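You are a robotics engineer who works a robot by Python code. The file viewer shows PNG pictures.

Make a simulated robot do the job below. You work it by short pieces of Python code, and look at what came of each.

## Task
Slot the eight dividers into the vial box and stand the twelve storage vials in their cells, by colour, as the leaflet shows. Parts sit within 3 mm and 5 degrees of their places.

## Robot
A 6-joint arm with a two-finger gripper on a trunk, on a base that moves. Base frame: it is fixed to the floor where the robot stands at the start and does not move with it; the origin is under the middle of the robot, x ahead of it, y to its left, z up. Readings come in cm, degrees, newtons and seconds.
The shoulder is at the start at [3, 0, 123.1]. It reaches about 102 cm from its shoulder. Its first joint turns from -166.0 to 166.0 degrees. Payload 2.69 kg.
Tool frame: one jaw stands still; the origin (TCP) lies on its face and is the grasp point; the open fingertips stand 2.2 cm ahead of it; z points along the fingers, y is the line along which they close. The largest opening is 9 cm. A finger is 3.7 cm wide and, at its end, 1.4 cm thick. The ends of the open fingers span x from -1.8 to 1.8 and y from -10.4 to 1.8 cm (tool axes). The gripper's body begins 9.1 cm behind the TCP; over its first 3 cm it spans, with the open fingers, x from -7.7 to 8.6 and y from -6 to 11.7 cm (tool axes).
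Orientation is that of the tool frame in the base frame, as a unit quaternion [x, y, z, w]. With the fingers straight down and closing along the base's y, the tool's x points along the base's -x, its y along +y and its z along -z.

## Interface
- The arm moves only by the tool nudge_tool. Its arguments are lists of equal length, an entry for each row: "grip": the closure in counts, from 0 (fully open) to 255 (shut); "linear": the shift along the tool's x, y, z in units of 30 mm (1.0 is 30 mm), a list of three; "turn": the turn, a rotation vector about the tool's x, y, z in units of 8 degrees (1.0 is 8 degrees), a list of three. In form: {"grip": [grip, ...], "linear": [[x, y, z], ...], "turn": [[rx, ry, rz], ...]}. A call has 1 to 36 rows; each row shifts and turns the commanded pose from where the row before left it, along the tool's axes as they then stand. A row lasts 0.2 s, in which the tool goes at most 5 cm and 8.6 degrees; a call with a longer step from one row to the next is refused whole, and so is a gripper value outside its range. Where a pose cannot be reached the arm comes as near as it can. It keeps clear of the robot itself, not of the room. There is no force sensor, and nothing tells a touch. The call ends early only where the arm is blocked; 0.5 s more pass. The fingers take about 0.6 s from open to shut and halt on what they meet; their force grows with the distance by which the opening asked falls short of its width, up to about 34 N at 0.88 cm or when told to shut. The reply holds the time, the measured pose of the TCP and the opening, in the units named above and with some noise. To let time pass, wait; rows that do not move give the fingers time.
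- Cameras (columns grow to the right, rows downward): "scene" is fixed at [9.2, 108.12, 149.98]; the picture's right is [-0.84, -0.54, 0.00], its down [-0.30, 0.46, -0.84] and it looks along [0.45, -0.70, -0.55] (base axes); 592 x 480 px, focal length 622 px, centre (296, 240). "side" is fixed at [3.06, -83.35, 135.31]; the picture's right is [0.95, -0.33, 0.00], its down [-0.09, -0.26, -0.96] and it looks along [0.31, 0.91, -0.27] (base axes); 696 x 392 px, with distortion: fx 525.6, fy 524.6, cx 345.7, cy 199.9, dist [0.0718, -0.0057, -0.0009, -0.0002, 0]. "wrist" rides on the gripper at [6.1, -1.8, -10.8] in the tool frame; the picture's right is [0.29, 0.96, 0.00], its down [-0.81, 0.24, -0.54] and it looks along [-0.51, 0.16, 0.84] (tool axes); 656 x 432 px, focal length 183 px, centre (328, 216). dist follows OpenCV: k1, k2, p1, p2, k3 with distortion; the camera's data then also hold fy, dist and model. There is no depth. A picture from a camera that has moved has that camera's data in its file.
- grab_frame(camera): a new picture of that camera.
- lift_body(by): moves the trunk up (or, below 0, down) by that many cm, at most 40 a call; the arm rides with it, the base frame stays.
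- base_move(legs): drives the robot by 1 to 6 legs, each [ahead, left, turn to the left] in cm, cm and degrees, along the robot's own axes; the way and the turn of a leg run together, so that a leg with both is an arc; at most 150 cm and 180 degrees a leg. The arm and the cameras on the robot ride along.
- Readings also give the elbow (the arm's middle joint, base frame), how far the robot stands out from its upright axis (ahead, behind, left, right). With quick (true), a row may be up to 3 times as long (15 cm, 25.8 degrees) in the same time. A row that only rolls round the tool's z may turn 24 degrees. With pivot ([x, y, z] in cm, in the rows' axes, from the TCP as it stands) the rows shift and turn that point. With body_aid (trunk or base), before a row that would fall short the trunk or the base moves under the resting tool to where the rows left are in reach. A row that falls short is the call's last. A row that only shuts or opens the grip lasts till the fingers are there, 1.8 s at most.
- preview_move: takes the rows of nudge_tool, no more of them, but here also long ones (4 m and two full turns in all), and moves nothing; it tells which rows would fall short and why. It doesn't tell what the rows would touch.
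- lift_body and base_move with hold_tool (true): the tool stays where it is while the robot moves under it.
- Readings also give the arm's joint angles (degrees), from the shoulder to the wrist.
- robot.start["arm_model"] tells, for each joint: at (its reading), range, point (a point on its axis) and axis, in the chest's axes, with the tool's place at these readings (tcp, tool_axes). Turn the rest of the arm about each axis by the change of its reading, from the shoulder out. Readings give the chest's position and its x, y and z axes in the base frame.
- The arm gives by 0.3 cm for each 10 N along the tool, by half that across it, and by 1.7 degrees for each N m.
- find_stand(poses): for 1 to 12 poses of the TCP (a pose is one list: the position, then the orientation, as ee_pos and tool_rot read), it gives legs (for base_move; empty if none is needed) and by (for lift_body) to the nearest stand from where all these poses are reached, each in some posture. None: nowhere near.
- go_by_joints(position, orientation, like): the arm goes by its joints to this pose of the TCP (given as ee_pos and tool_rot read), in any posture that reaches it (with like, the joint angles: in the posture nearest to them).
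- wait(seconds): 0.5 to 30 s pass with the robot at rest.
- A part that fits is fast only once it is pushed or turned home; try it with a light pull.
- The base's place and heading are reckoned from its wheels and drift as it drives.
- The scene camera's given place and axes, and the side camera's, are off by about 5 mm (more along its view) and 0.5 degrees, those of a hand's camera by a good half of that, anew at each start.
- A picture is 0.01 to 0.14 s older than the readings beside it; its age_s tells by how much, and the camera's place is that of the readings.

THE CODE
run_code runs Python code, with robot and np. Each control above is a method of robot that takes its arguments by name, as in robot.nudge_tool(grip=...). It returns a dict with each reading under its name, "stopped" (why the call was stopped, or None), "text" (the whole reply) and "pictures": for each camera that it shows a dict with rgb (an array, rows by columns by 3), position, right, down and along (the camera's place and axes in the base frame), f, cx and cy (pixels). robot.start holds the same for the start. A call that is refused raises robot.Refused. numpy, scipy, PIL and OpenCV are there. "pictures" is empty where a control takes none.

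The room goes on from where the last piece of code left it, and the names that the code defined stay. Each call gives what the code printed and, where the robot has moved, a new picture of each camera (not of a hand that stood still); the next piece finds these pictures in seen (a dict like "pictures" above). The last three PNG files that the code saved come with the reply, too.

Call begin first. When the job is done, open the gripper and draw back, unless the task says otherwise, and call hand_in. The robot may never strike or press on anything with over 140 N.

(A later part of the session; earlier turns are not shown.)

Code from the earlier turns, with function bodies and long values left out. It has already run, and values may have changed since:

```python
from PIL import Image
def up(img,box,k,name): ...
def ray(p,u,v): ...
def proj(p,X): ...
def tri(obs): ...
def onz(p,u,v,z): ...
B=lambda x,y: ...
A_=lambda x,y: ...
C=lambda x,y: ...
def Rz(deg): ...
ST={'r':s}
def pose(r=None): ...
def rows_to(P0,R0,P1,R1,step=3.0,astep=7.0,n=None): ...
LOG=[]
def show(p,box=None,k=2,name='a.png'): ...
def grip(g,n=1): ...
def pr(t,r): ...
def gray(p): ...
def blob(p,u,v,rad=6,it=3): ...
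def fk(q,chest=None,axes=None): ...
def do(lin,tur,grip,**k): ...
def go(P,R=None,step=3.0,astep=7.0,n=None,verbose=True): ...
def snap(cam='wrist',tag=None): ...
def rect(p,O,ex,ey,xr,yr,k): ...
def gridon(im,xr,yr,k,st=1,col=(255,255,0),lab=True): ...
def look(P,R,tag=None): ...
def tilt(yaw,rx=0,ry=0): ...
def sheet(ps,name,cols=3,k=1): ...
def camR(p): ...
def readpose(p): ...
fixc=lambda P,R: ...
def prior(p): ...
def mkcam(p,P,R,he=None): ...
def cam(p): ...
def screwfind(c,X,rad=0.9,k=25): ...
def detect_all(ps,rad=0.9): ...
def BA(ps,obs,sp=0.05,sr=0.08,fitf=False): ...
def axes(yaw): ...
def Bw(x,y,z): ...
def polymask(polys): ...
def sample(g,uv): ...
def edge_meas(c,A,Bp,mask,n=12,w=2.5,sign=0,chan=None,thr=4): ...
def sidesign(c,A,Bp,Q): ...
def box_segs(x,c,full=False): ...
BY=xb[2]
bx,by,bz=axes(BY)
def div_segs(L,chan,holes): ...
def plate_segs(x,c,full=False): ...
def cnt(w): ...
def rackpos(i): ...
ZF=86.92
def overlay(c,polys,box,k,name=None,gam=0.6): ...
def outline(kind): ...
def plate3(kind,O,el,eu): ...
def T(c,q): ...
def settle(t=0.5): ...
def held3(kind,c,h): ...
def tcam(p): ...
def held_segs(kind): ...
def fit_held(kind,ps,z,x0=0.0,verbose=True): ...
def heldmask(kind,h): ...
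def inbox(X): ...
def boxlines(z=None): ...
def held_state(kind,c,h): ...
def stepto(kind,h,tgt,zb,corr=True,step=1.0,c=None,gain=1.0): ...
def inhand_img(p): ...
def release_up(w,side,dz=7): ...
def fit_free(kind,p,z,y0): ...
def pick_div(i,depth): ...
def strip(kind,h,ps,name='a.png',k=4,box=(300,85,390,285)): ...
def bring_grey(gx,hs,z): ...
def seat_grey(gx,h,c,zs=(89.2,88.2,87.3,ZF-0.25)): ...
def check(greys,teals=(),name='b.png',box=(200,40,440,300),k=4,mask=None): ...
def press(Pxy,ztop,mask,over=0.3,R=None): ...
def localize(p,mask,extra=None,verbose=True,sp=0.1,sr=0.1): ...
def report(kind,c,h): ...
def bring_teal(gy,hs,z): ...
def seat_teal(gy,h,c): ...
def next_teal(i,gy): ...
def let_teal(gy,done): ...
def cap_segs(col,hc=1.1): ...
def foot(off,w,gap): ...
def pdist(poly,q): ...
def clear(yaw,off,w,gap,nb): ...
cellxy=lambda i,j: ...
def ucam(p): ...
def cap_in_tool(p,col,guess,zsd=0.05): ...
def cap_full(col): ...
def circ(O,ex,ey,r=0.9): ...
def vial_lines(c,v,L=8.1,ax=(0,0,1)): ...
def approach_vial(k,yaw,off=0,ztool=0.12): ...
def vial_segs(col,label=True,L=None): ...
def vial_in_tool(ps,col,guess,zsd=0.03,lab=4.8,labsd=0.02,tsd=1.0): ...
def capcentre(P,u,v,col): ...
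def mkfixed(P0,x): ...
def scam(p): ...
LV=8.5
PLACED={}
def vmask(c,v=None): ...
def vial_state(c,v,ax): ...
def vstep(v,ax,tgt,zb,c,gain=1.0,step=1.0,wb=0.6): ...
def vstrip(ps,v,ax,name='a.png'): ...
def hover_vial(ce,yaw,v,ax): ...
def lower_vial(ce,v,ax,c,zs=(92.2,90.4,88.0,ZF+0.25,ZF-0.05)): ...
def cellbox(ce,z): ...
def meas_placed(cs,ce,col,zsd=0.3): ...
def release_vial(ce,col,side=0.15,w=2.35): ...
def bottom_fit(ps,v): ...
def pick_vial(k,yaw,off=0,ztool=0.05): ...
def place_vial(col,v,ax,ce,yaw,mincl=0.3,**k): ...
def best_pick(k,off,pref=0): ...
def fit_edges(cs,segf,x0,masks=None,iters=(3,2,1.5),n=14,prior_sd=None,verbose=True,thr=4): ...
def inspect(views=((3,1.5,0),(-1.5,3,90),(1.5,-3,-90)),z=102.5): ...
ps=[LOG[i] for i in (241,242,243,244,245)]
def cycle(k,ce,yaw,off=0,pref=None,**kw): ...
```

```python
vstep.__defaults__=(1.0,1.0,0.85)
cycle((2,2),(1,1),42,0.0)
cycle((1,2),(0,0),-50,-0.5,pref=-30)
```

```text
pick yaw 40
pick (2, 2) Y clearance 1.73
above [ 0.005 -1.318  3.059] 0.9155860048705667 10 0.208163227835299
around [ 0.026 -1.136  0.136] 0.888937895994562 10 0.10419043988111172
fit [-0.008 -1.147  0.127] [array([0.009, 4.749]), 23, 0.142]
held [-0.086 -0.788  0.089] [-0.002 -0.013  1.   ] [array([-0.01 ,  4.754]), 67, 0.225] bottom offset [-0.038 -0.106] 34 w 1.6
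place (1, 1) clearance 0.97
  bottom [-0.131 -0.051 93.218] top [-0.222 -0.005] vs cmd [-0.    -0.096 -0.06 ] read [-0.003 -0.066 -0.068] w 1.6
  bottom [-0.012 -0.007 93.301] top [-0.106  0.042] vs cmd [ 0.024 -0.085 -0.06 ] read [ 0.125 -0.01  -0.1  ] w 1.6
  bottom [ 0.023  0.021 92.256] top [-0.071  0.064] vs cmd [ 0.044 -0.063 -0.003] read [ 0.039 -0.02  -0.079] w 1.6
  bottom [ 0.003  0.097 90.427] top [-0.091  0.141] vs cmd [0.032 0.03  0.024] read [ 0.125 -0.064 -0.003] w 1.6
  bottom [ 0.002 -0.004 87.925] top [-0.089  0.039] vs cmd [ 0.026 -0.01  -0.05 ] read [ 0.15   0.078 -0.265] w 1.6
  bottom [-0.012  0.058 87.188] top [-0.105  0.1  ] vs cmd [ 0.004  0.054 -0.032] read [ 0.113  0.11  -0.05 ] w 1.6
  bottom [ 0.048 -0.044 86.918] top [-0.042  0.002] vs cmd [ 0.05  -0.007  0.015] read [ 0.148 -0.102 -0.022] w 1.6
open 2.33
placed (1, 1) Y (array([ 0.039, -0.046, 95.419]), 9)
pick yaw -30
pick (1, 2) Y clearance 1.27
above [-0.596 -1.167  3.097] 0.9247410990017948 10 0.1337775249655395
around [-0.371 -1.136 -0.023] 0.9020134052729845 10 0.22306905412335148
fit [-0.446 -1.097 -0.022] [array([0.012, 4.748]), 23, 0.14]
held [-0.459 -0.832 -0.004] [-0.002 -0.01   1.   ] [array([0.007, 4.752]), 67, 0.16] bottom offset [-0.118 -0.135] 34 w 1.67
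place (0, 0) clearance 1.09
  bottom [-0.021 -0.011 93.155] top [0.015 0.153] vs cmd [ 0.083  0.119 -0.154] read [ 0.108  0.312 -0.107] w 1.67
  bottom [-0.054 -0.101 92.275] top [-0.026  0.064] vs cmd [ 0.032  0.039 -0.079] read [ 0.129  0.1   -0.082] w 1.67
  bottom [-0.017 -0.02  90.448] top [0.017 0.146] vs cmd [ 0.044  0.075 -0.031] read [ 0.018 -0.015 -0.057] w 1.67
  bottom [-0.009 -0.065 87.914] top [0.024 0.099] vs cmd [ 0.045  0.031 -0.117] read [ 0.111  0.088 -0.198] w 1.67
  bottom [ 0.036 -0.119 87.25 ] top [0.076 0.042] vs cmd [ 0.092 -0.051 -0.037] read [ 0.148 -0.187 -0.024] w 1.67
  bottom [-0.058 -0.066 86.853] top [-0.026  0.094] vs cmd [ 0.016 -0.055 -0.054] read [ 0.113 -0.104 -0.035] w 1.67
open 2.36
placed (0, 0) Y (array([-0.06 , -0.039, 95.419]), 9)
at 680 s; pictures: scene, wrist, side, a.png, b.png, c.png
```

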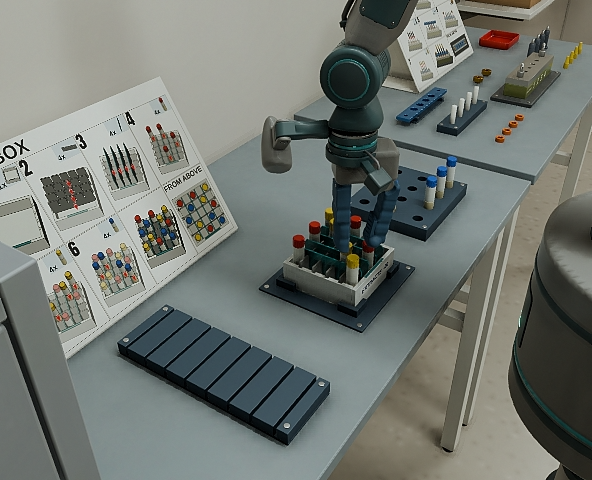

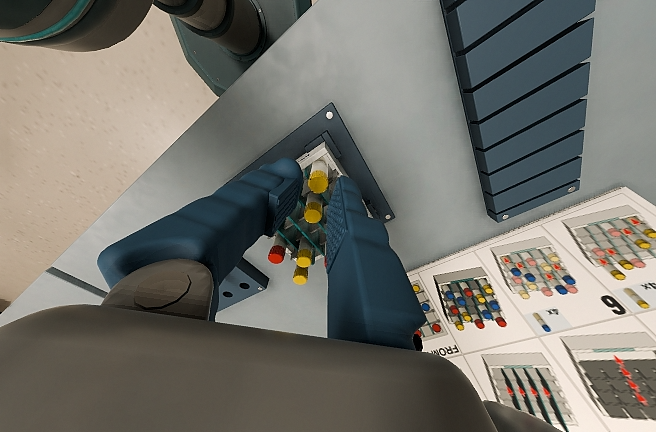

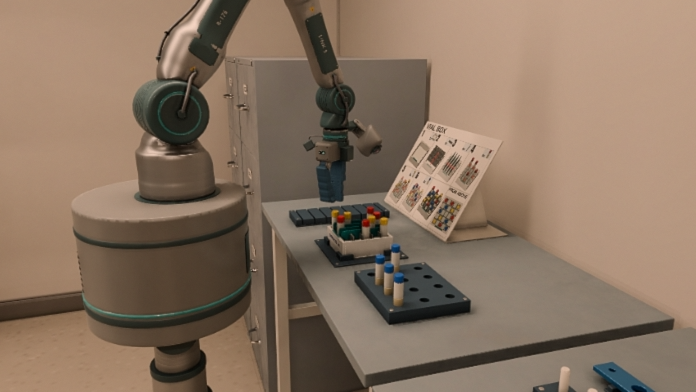

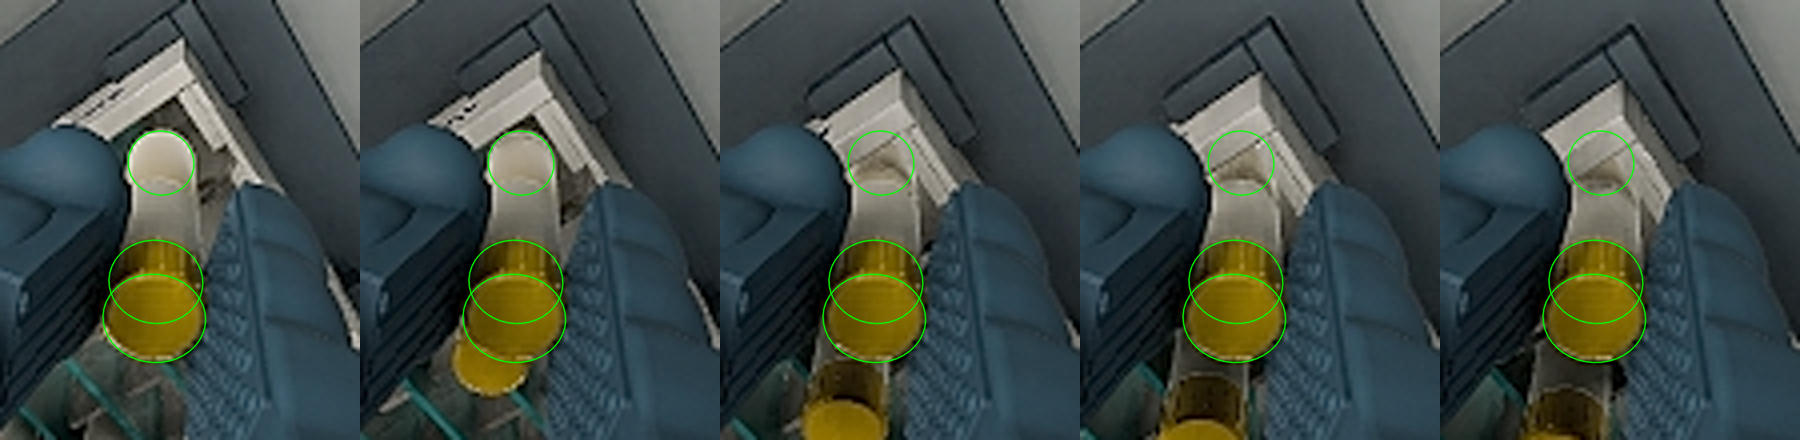

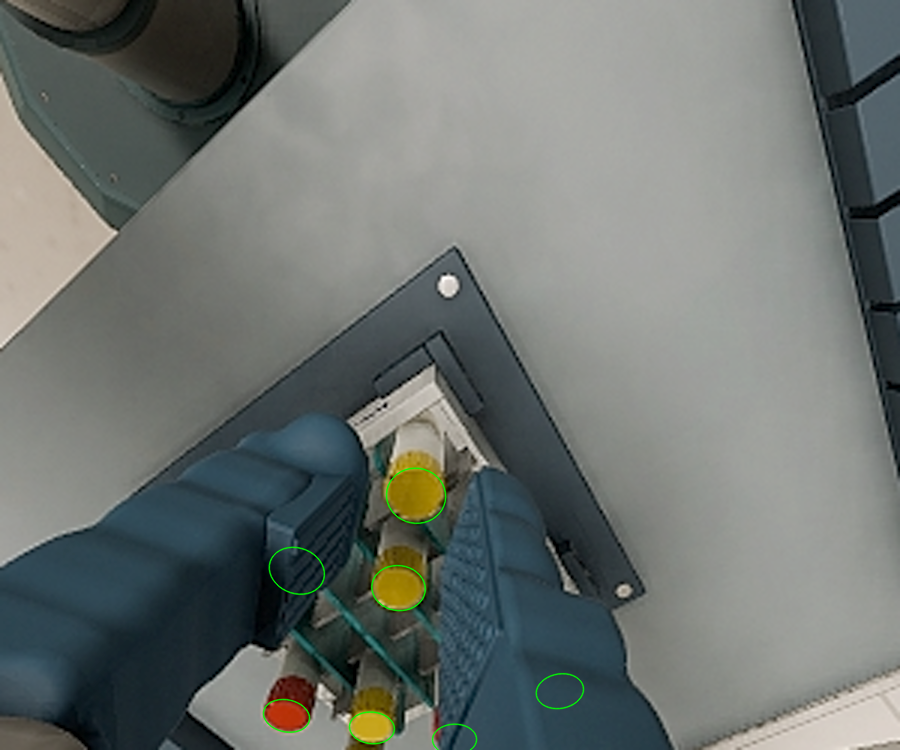

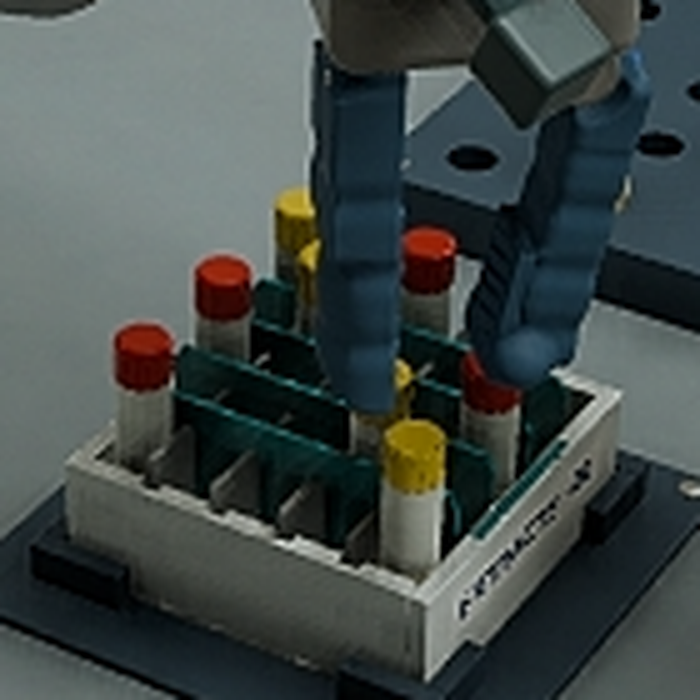

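```python
y=best_pick((1,0),1.2,-100);print(y)
col,v,ax=pick_vial((1,0),y,1.2,ztool=0.15)
ce=(3,1);nb=[cellxy(*a)-cellxy(*ce) for a in PLACED]
print([(y,round(clear(y,v[0],2.25,0.1,nb),2),round(clear(y,v[0],1.8,0.0,nb),2)) for y in range(-166,-150,2)])
lin,tur=rows_to(ST['P'],ST['R'],Bw(2.4,2.4,105.5),Rz(BY-163));t=robot.preview_move(grip=[ST['g']]*len(lin),linear=lin,turn=tur);print(t['text'])
```

```text
-100
pick (1, 0) B clearance 1.64
above [ 1.302 -1.241  3.115] 0.8633941445911352 10 0.07265010767118264
around [ 1.197 -1.156  0.091] 0.880268298683543 10 0.2717351675507154
fit [ 1.13  -1.123  0.098] [array([-0.003,  4.745]), 23, 0.137]
held [ 1.055 -0.855  0.096] [-0.005  0.003  1.   ] [array([-0.006,  4.741]), 67, 0.224] bottom offset [-0.088  0.   ] 34 w 1.65
[(-166, 0.38, 0.45), (-164, 0.35, 0.42), (-162, 0.32, 0.39), (-160, 0.28, 0.35), (-158, 0.24, 0.31), (-156, 0.19, 0.26), (-154, 0.14, 0.21), (-152, 0.09, 0.13)]
every row is in reach
at 693 s; pictures: scene, wrist, side, d.png
```

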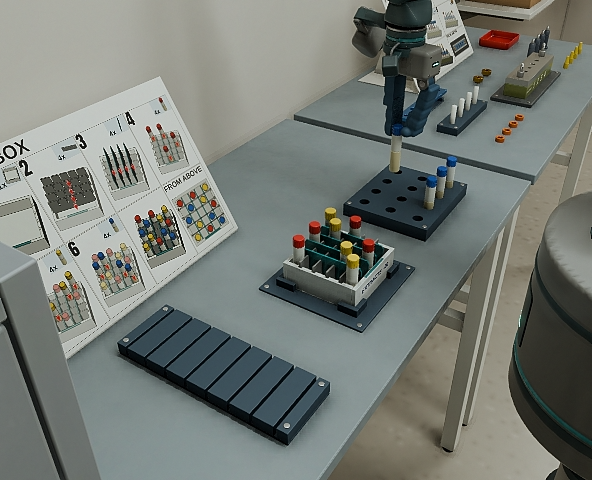

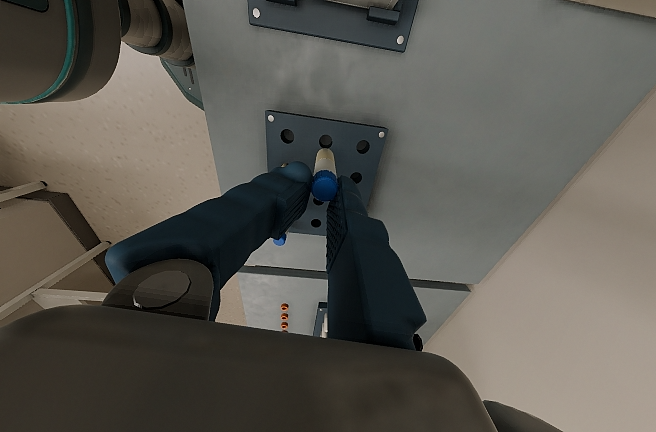

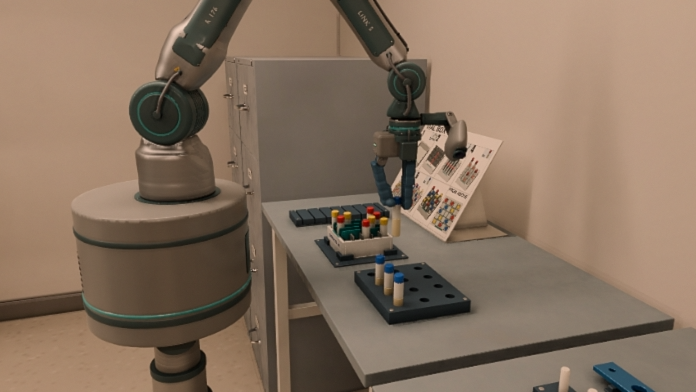

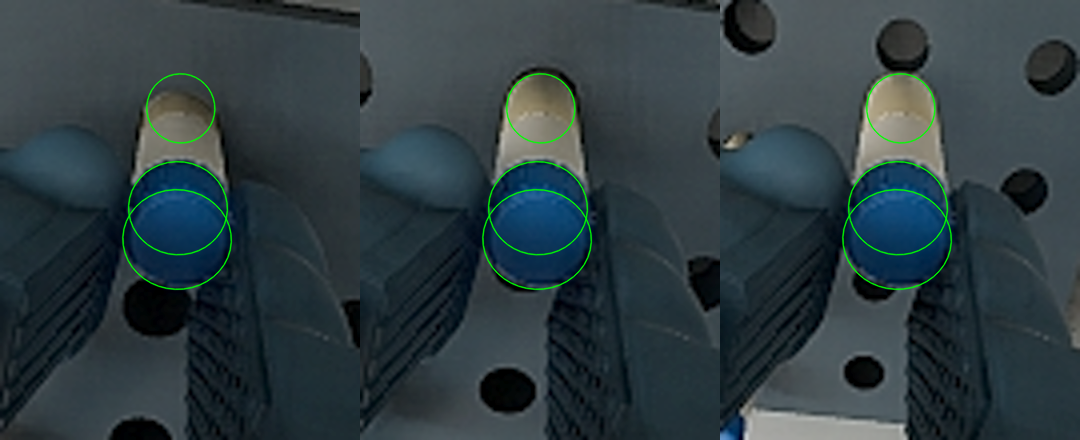

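```python
p,c=hover_vial(ce,-162,v,ax);print(ST['r']['joint angles'])
p,c=lower_vial(ce,v,ax,c,zs=(92.2,90.6,89.3))
def real_clear(c,w,gap=0.0):
    out=[]
    for a in PLACED:
        q=c['R'].inv().apply(Bw(*cellxy(*a),0)-T(c,v)*[1,1,0])[:2]
        out.append((round(min(pdist(po,q) for po in foot(v[0],w,gap))-0.9,2),a))
    return sorted(out)[:3]
print(real_clear(c,1.8),real_clear(c,2.25,0.1))
overlay(c,[(circ(Bw(*cellxy(*a),ZF+LV),bx,by),(0,255,0)) for a in PLACED],(220,60,440,280),5,'b.png',gam=0.8)
show(snap('scene'),(270,170,410,310),6,'c.png')
```

```text
bottom [ 0.07   0.036 93.114] top [0.137 0.067] vs cmd [-0.022 -0.124 -0.1  ] read [ 0.101 -0.034 -0.13 ] w 1.65
[-6.9, 29.1, 0.0, 122.3, -0.1, 28.3, 169.9]
  bottom [ 0.081  0.16  92.21 ] top [0.148 0.182] vs cmd [ 0.039  0.014 -0.091] read [ 0.04   0.02  -0.065] w 1.65
  bottom [ 0.016 -0.029 90.674] top [ 0.082 -0.002] vs cmd [ 0.027 -0.072 -0.017] read [ 0.096 -0.013  0.045] w 1.65
  bottom [ 0.087 -0.028 89.297] top [ 0.159 -0.011] vs cmd [ 0.118 -0.098 -0.021] read [ 0.151 -0.058 -0.121] w 1.65
[(0.24, (4, 2)), (0.61, (1, 1)), (0.8, (3, 3))] [(0.17, (4, 2)), (0.67, (1, 1)), (0.7, (3, 3))]
at 703 s; pictures: scene, wrist, side, a.png, b.png, c.png
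```

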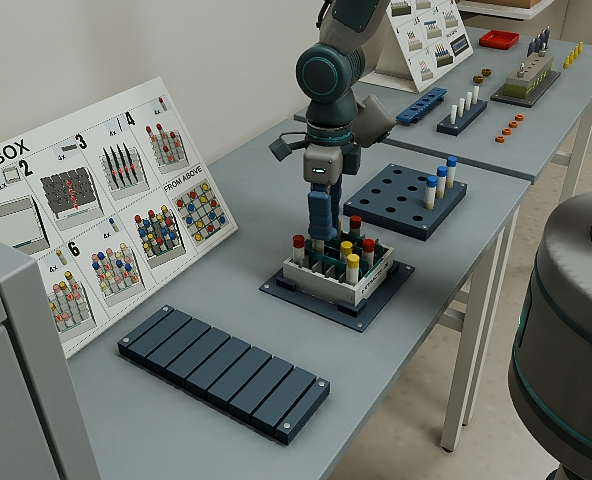

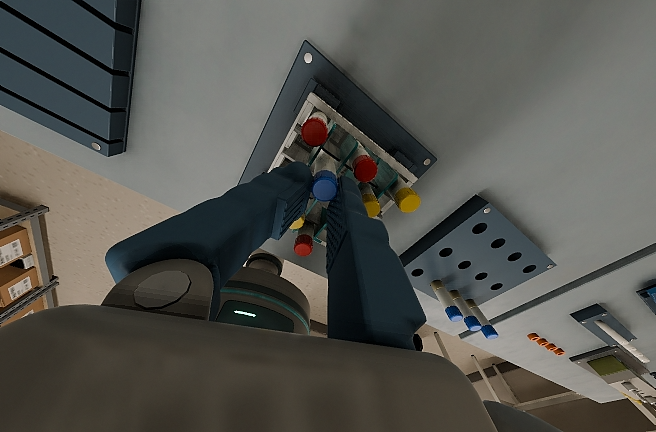

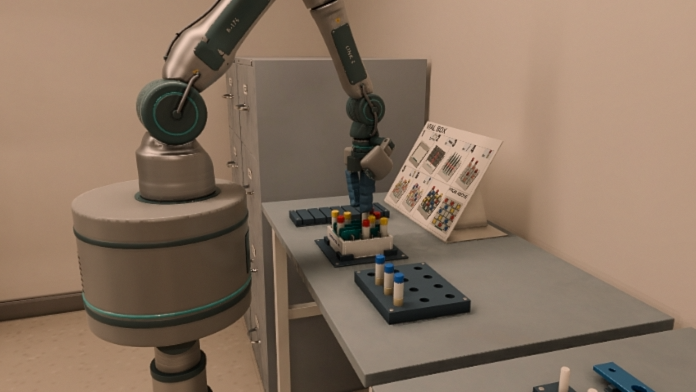

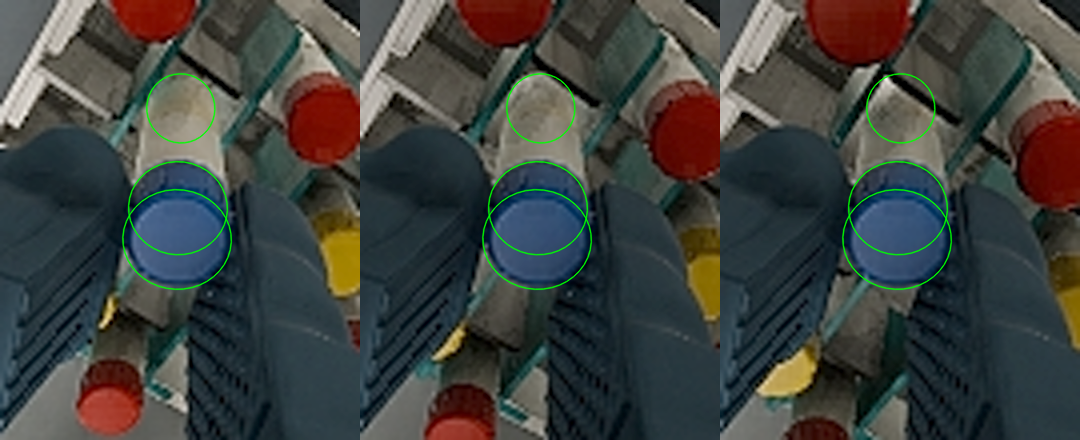

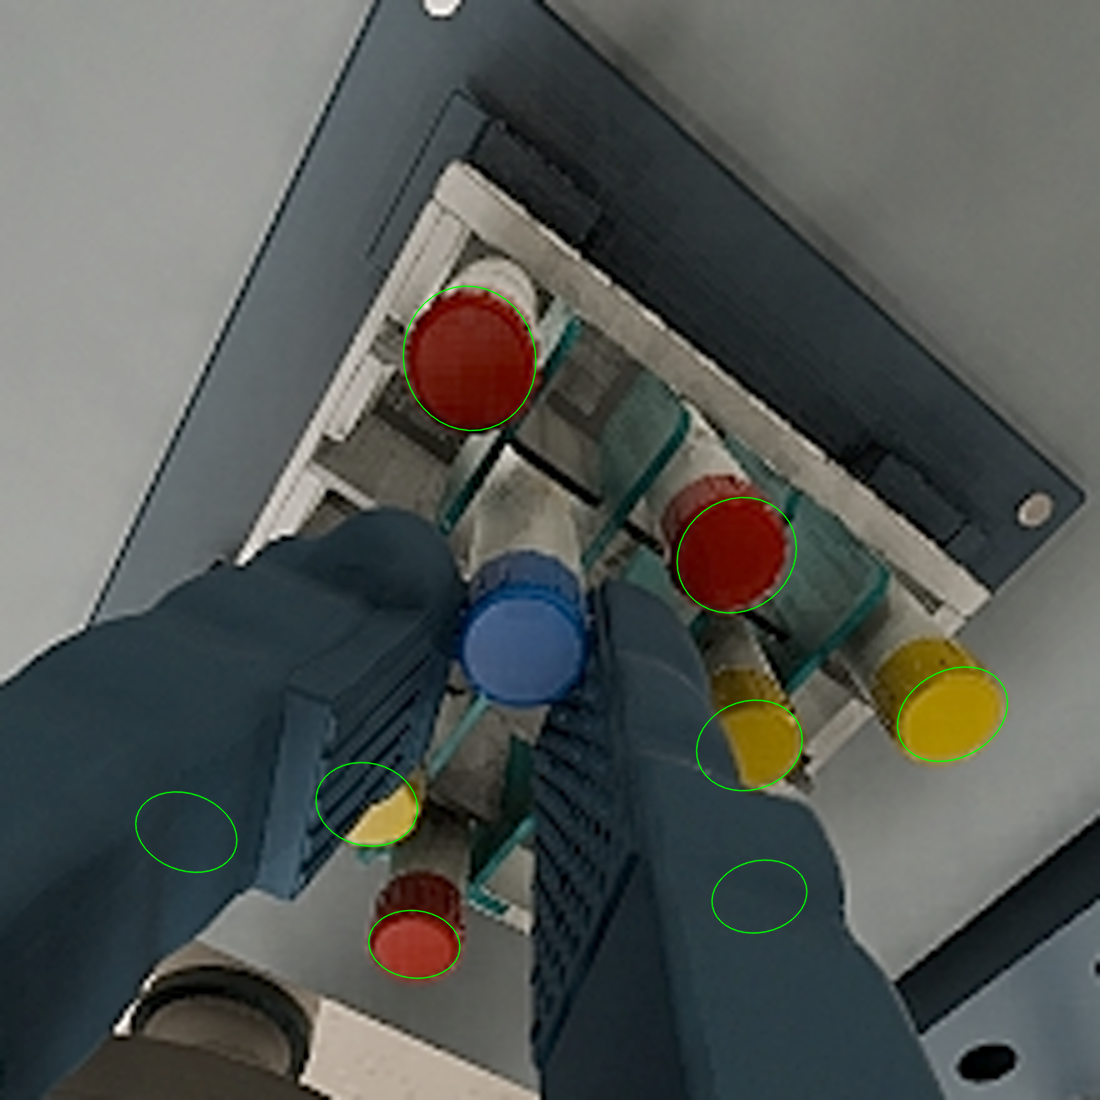

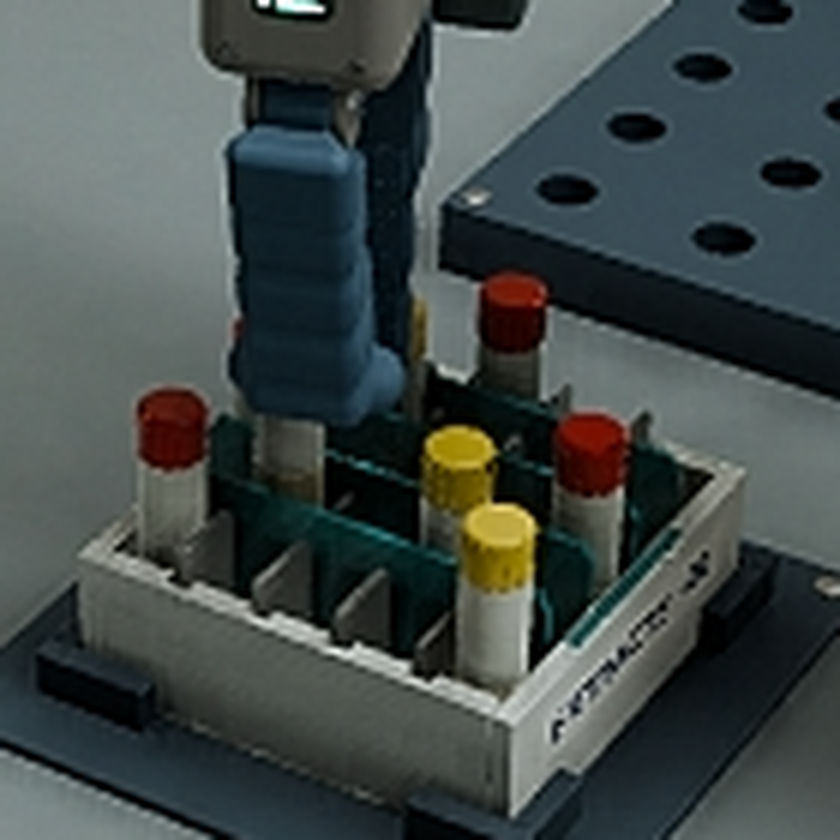

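```python
go(ST['P']-bx*0.06,verbose=False);settle();p=snap();c=localize(p,vmask(cam(p),v),verbose=False)
p,c=lower_vial(ce,v,ax,c,zs=(88.4,87.6,ZF+0.2,ZF-0.05))
print(real_clear(c,1.8),real_clear(c,2.25,0.1))
overlay(c,[(circ(Bw(*cellxy(*a),ZF+LV),bx,by),(0,255,0)) for a in PLACED],(220,60,440,280),4,'d.png',gam=0.8)
def release_vial(ce,col,side=0.15,w=2.35,sx=0.0):
    print('open',grip(cnt(w)))
    go(ST['P']+ST['R'].apply([sx,side,0]),verbose=False)
    go(ST['P']+[0,0,2.6],step=0.5,verbose=False);PLACED[ce]=col
    go(ST['P']+[0,0,2],verbose=False);settle();p=snap();c=localize(p,vmask(cam(p)),verbose=False);c['w']=w
    print('placed',ce,col,meas_placed([c],ce,col,0.02))
    ST['P']=ST['P']+0.5*(p['pose'][0]-p['cmd'][0])
    overlay(c,[(circ(Bw(*cellxy(*a),ZF+LV),bx,by),(0,255,0)) for a in PLACED],(180,20,480,270),3,'b.png',gam=0.8)
    show(snap('scene'),(270,170,410,310),5,'c.png')
release_vial(ce,col,0.12,2.25,-0.05)
```

```text
bottom [-0.066  0.004 88.493] top [0.004 0.03 ] vs cmd [ 0.081 -0.069  0.07 ] read [ 0.238 -0.054  0.082] w 1.65
  bottom [-0.098  0.033 87.616] top [-0.025  0.055] vs cmd [ 0.019 -0.038  0.086] read [0.094 0.002 0.065] w 1.65
  bottom [-0.015 -0.019 86.988] top [0.053 0.008] vs cmd [ 0.044 -0.064 -0.046] read [ 0.102  0.045 -0.119] w 1.65
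  bottom [ 0.007 -0.048 86.879] top [ 0.077 -0.022] vs cmd [ 0.064 -0.103 -0.037] read [ 0.079 -0.064 -0.051] w 1.65
[(0.31, (4, 2)), (0.53, (1, 1)), (0.82, (3, 3))] [(0.24, (4, 2)), (0.6, (1, 1)), (0.72, (3, 3))]
open 2.24
placed (3, 1) B (array([-0.051,  0.002, 95.421]), 9)
at 713 s; pictures: scene, wrist, side, d.png, b.png, c.png
```

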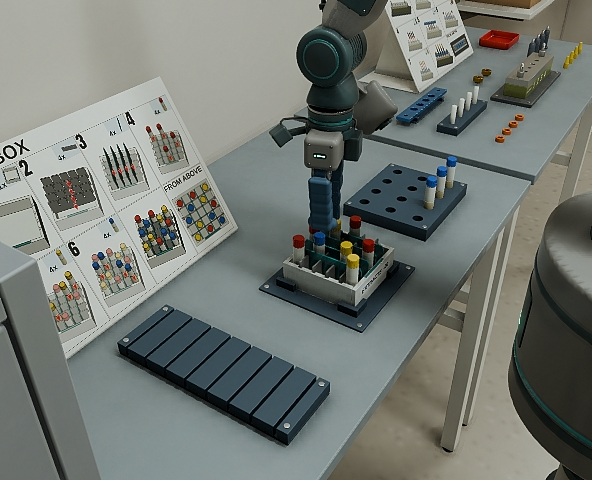

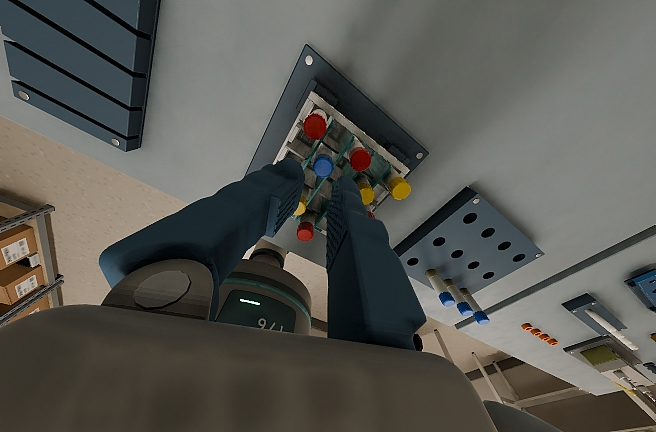

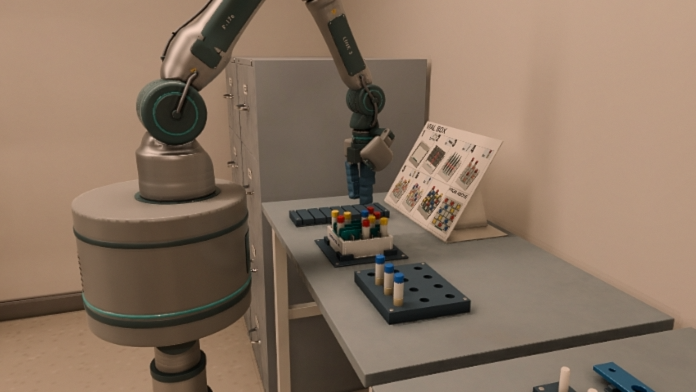

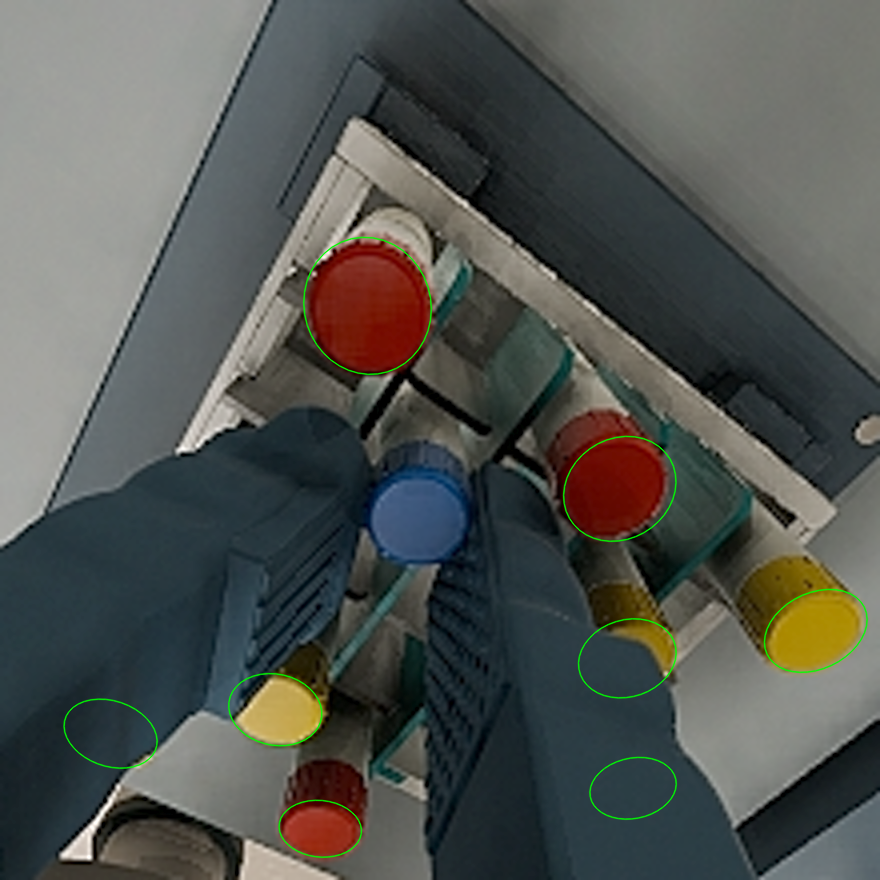

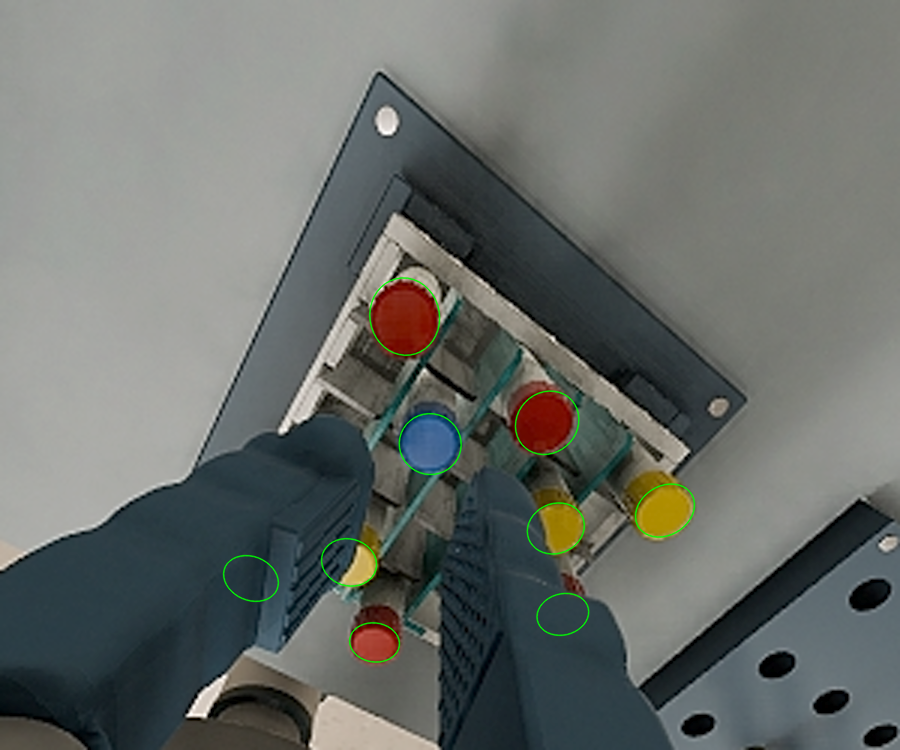

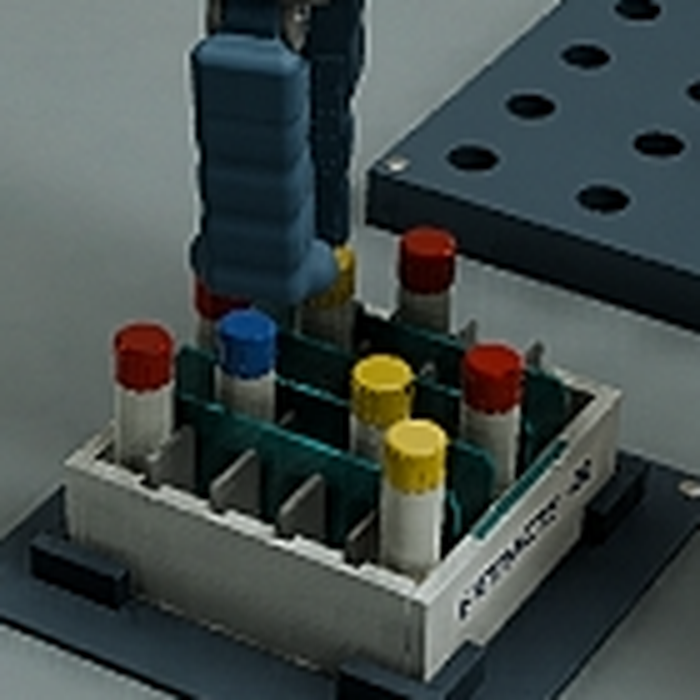

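```python
go(ST['P']*[1,1,0]+[0,0,103],verbose=False);go(Bw(0,-8,103),-60,verbose=False);go(Bw(-2,-16,103),30,verbose=False)
y=best_pick((0,1),1.3,70);print(y)
col,v,ax=pick_vial((0,1),y,1.3,ztool=0.15)
ce=(2,0);nb=[cellxy(*a)-cellxy(*ce) for a in PLACED]
cl=[(y,round(clear(y,v[0],2.25,0.1,nb),2),round(clear(y,v[0],1.8,0.0,nb),2)) for y in range(106,128,2)];print(cl)
yb=max(cl,key=lambda a:a[1])[0]+2
p,c=hover_vial(ce,yb,v,ax);print(ST['r']['joint angles'])
p,c=lower_vial(ce,v,ax,c,zs=(92.2,90.6,89.3))
print(real_clear(c,1.8),real_clear(c,2.25,0.1))
overlay(c,[(circ(Bw(*cellxy(*a),ZF+LV),bx,by),(0,255,0)) for a in PLACED],(220,60,440,280),5,'b.png',gam=0.8)
show(snap('scene'),(270,170,410,310),6,'c.png')
```

```text
70
pick (0, 1) B clearance 2.78
above [ 1.375 -1.263  3.172] 0.8885740378683921 10 0.13171315743678283
around [ 1.279 -1.1    0.154] 0.8622962315257189 10 0.21224852696145374
fit [ 1.244 -1.133  0.156] [array([-0.015,  4.749]), 22, 0.115]
held [ 1.243 -0.827  0.173] [-0.007 -0.011  1.   ] [array([-0.029,  4.749]), 67, 0.128] bottom offset [-0.068 -0.101] 34 w 1.62
[(106, -0.17, -0.05), (108, -0.03, 0.07), (110, 0.12, 0.2), (112, 0.26, 0.33), (114, 0.32, 0.39), (116, 0.27, 0.34), (118, 0.22, 0.29), (120, 0.16, 0.23), (122, 0.1, 0.17), (124, 0.04, 0.11), (126, -0.03, 0.04)]
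  bottom [-0.041 -0.021 93.21 ] top [-0.098 -0.116] vs cmd [ 0.095 -0.062 -0.044] read [ 0.03  -0.073 -0.017] w 1.62
[-13.0, 27.0, 0.0, 126.2, -0.2, 26.8, -101.4]
  bottom [-0.025  0.049 92.232] top [-0.076 -0.046] vs cmd [ 0.089 -0.013 -0.012] read [ 0.17   0.067 -0.017] w 1.62
  bottom [-0.015 -0.113 90.618] top [-0.082 -0.205] vs cmd [ 0.06  -0.15   0.004] read [ 0.17  -0.022 -0.056] w 1.62
  bottom [ 0.047  0.043 89.322] top [-0.009 -0.059] vs cmd [ 0.119 -0.082  0.028] read [0.134 0.062 0.063] w 1.62
[(0.29, (1, 1)), (0.55, (4, 0)), (0.59, (0, 0))] [(0.22, (1, 1)), (0.48, (4, 0)), (0.49, (0, 0))]
at 742 s; pictures: scene, wrist, side, a.png, b.png, c.png
```

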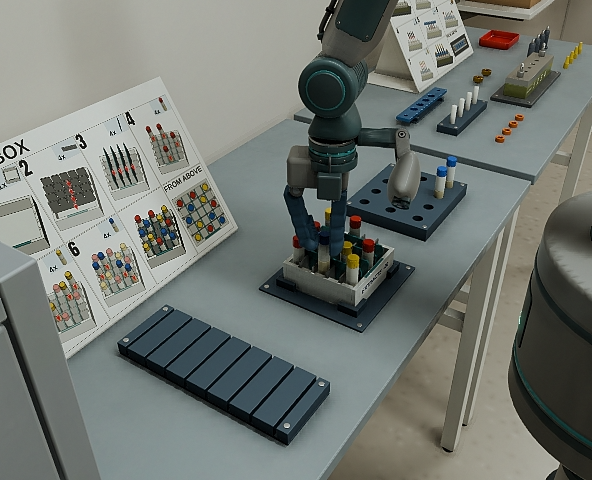

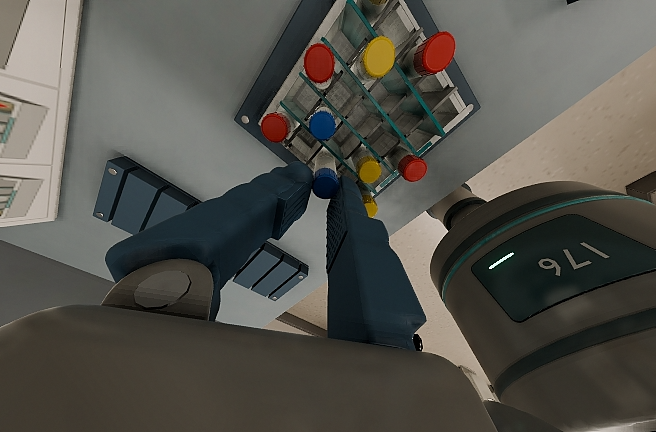

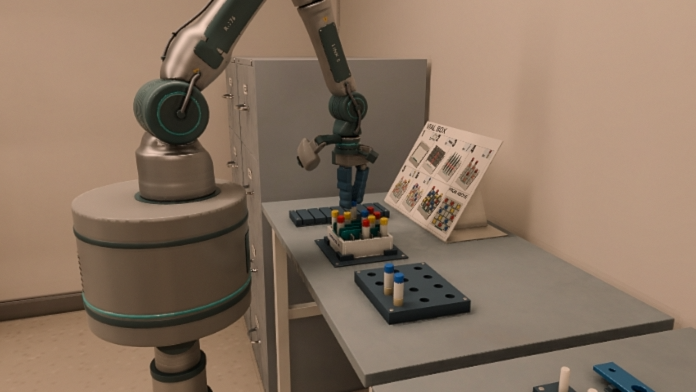

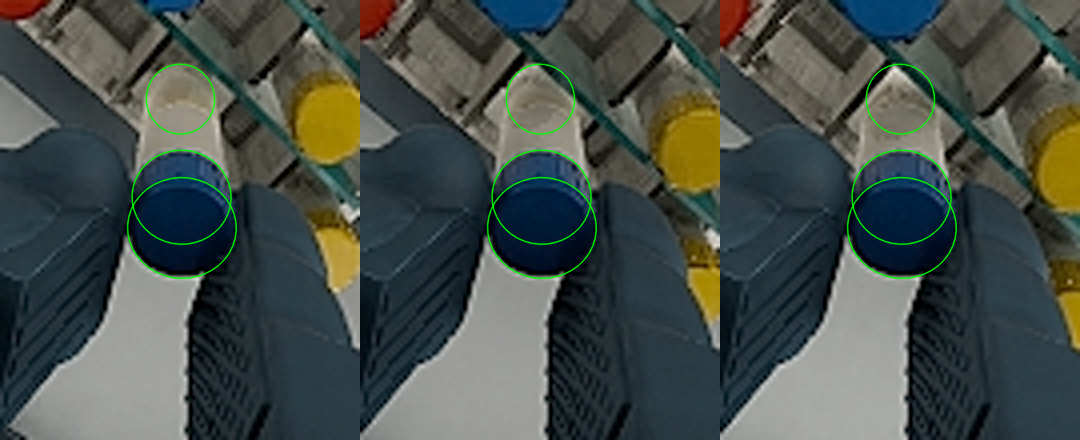

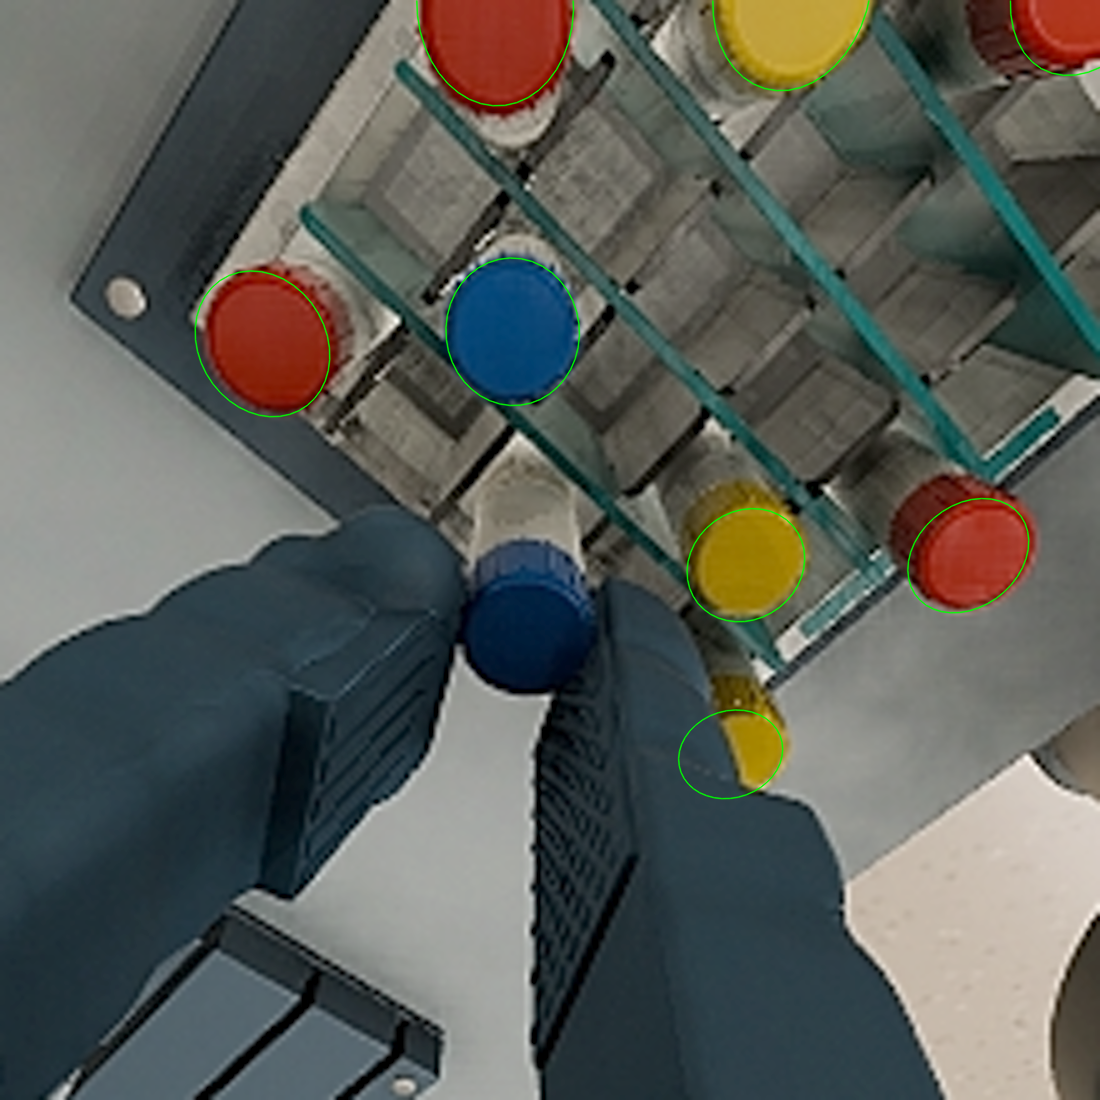

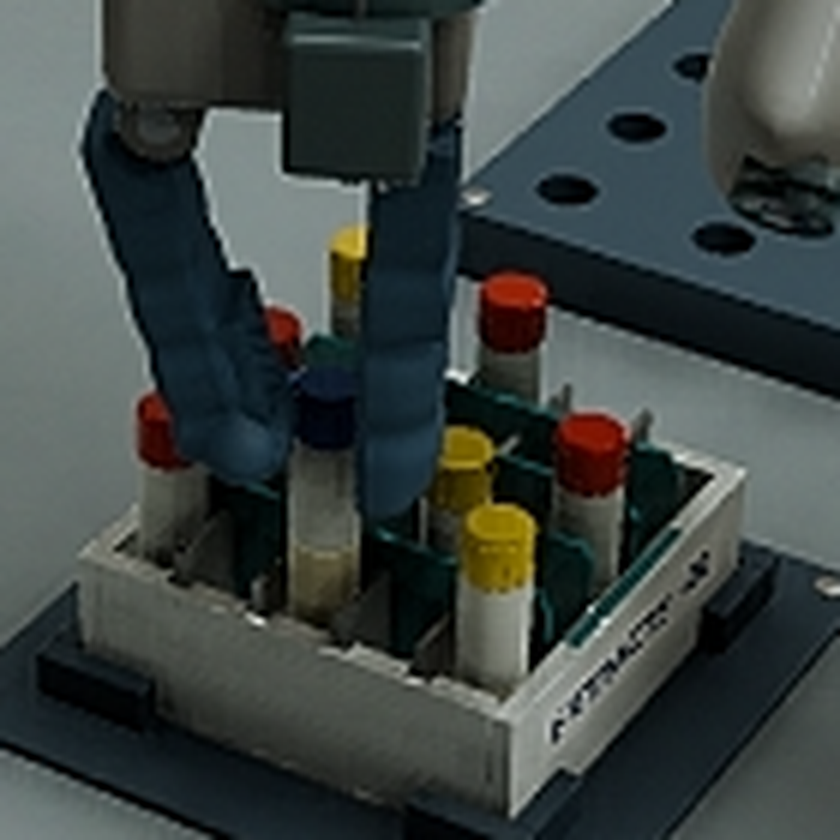

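```python
p,c=lower_vial(ce,v,ax,c,zs=(88.4,87.6,ZF+0.2,ZF-0.05))
print(real_clear(c,1.8),real_clear(c,2.25,0.1))
overlay(c,[(circ(Bw(*cellxy(*a),ZF+LV),bx,by),(0,255,0)) for a in PLACED],(220,60,440,280),4,'d.png',gam=0.8)
release_vial(ce,col,0.12,2.2,-0.05)
```

```text
bottom [ 0.08   0.044 88.451] top [ 0.024 -0.046] vs cmd [ 0.176 -0.053  0.079] read [ 0.287  0.068 -0.045] w 1.62
  bottom [-0.086  0.021 87.548] top [-0.142 -0.073] vs cmd [ 0.053 -0.06   0.027] read [-0.01  -0.014  0.056] w 1.62
  bottom [-0.023  0.105 87.128] top [-0.079  0.017] vs cmd [0.061 0.035 0.035] read [ 0.064  0.041 -0.096] w 1.62
  bottom [-0.012 -0.058 86.932] top [-0.059 -0.145] vs cmd [ 0.06  -0.072  0.098] read [ 0.126 -0.093  0.092] w 1.62
[(0.19, (1, 1)), (0.51, (0, 0)), (0.51, (4, 0))] [(0.12, (1, 1)), (0.41, (0, 0)), (0.44, (4, 0))]
open 2.23
placed (2, 0) B (array([ 0.001, -0.089, 95.417]), 12)
at 750 s; pictures: scene, wrist, side, d.png, b.png, c.png
```

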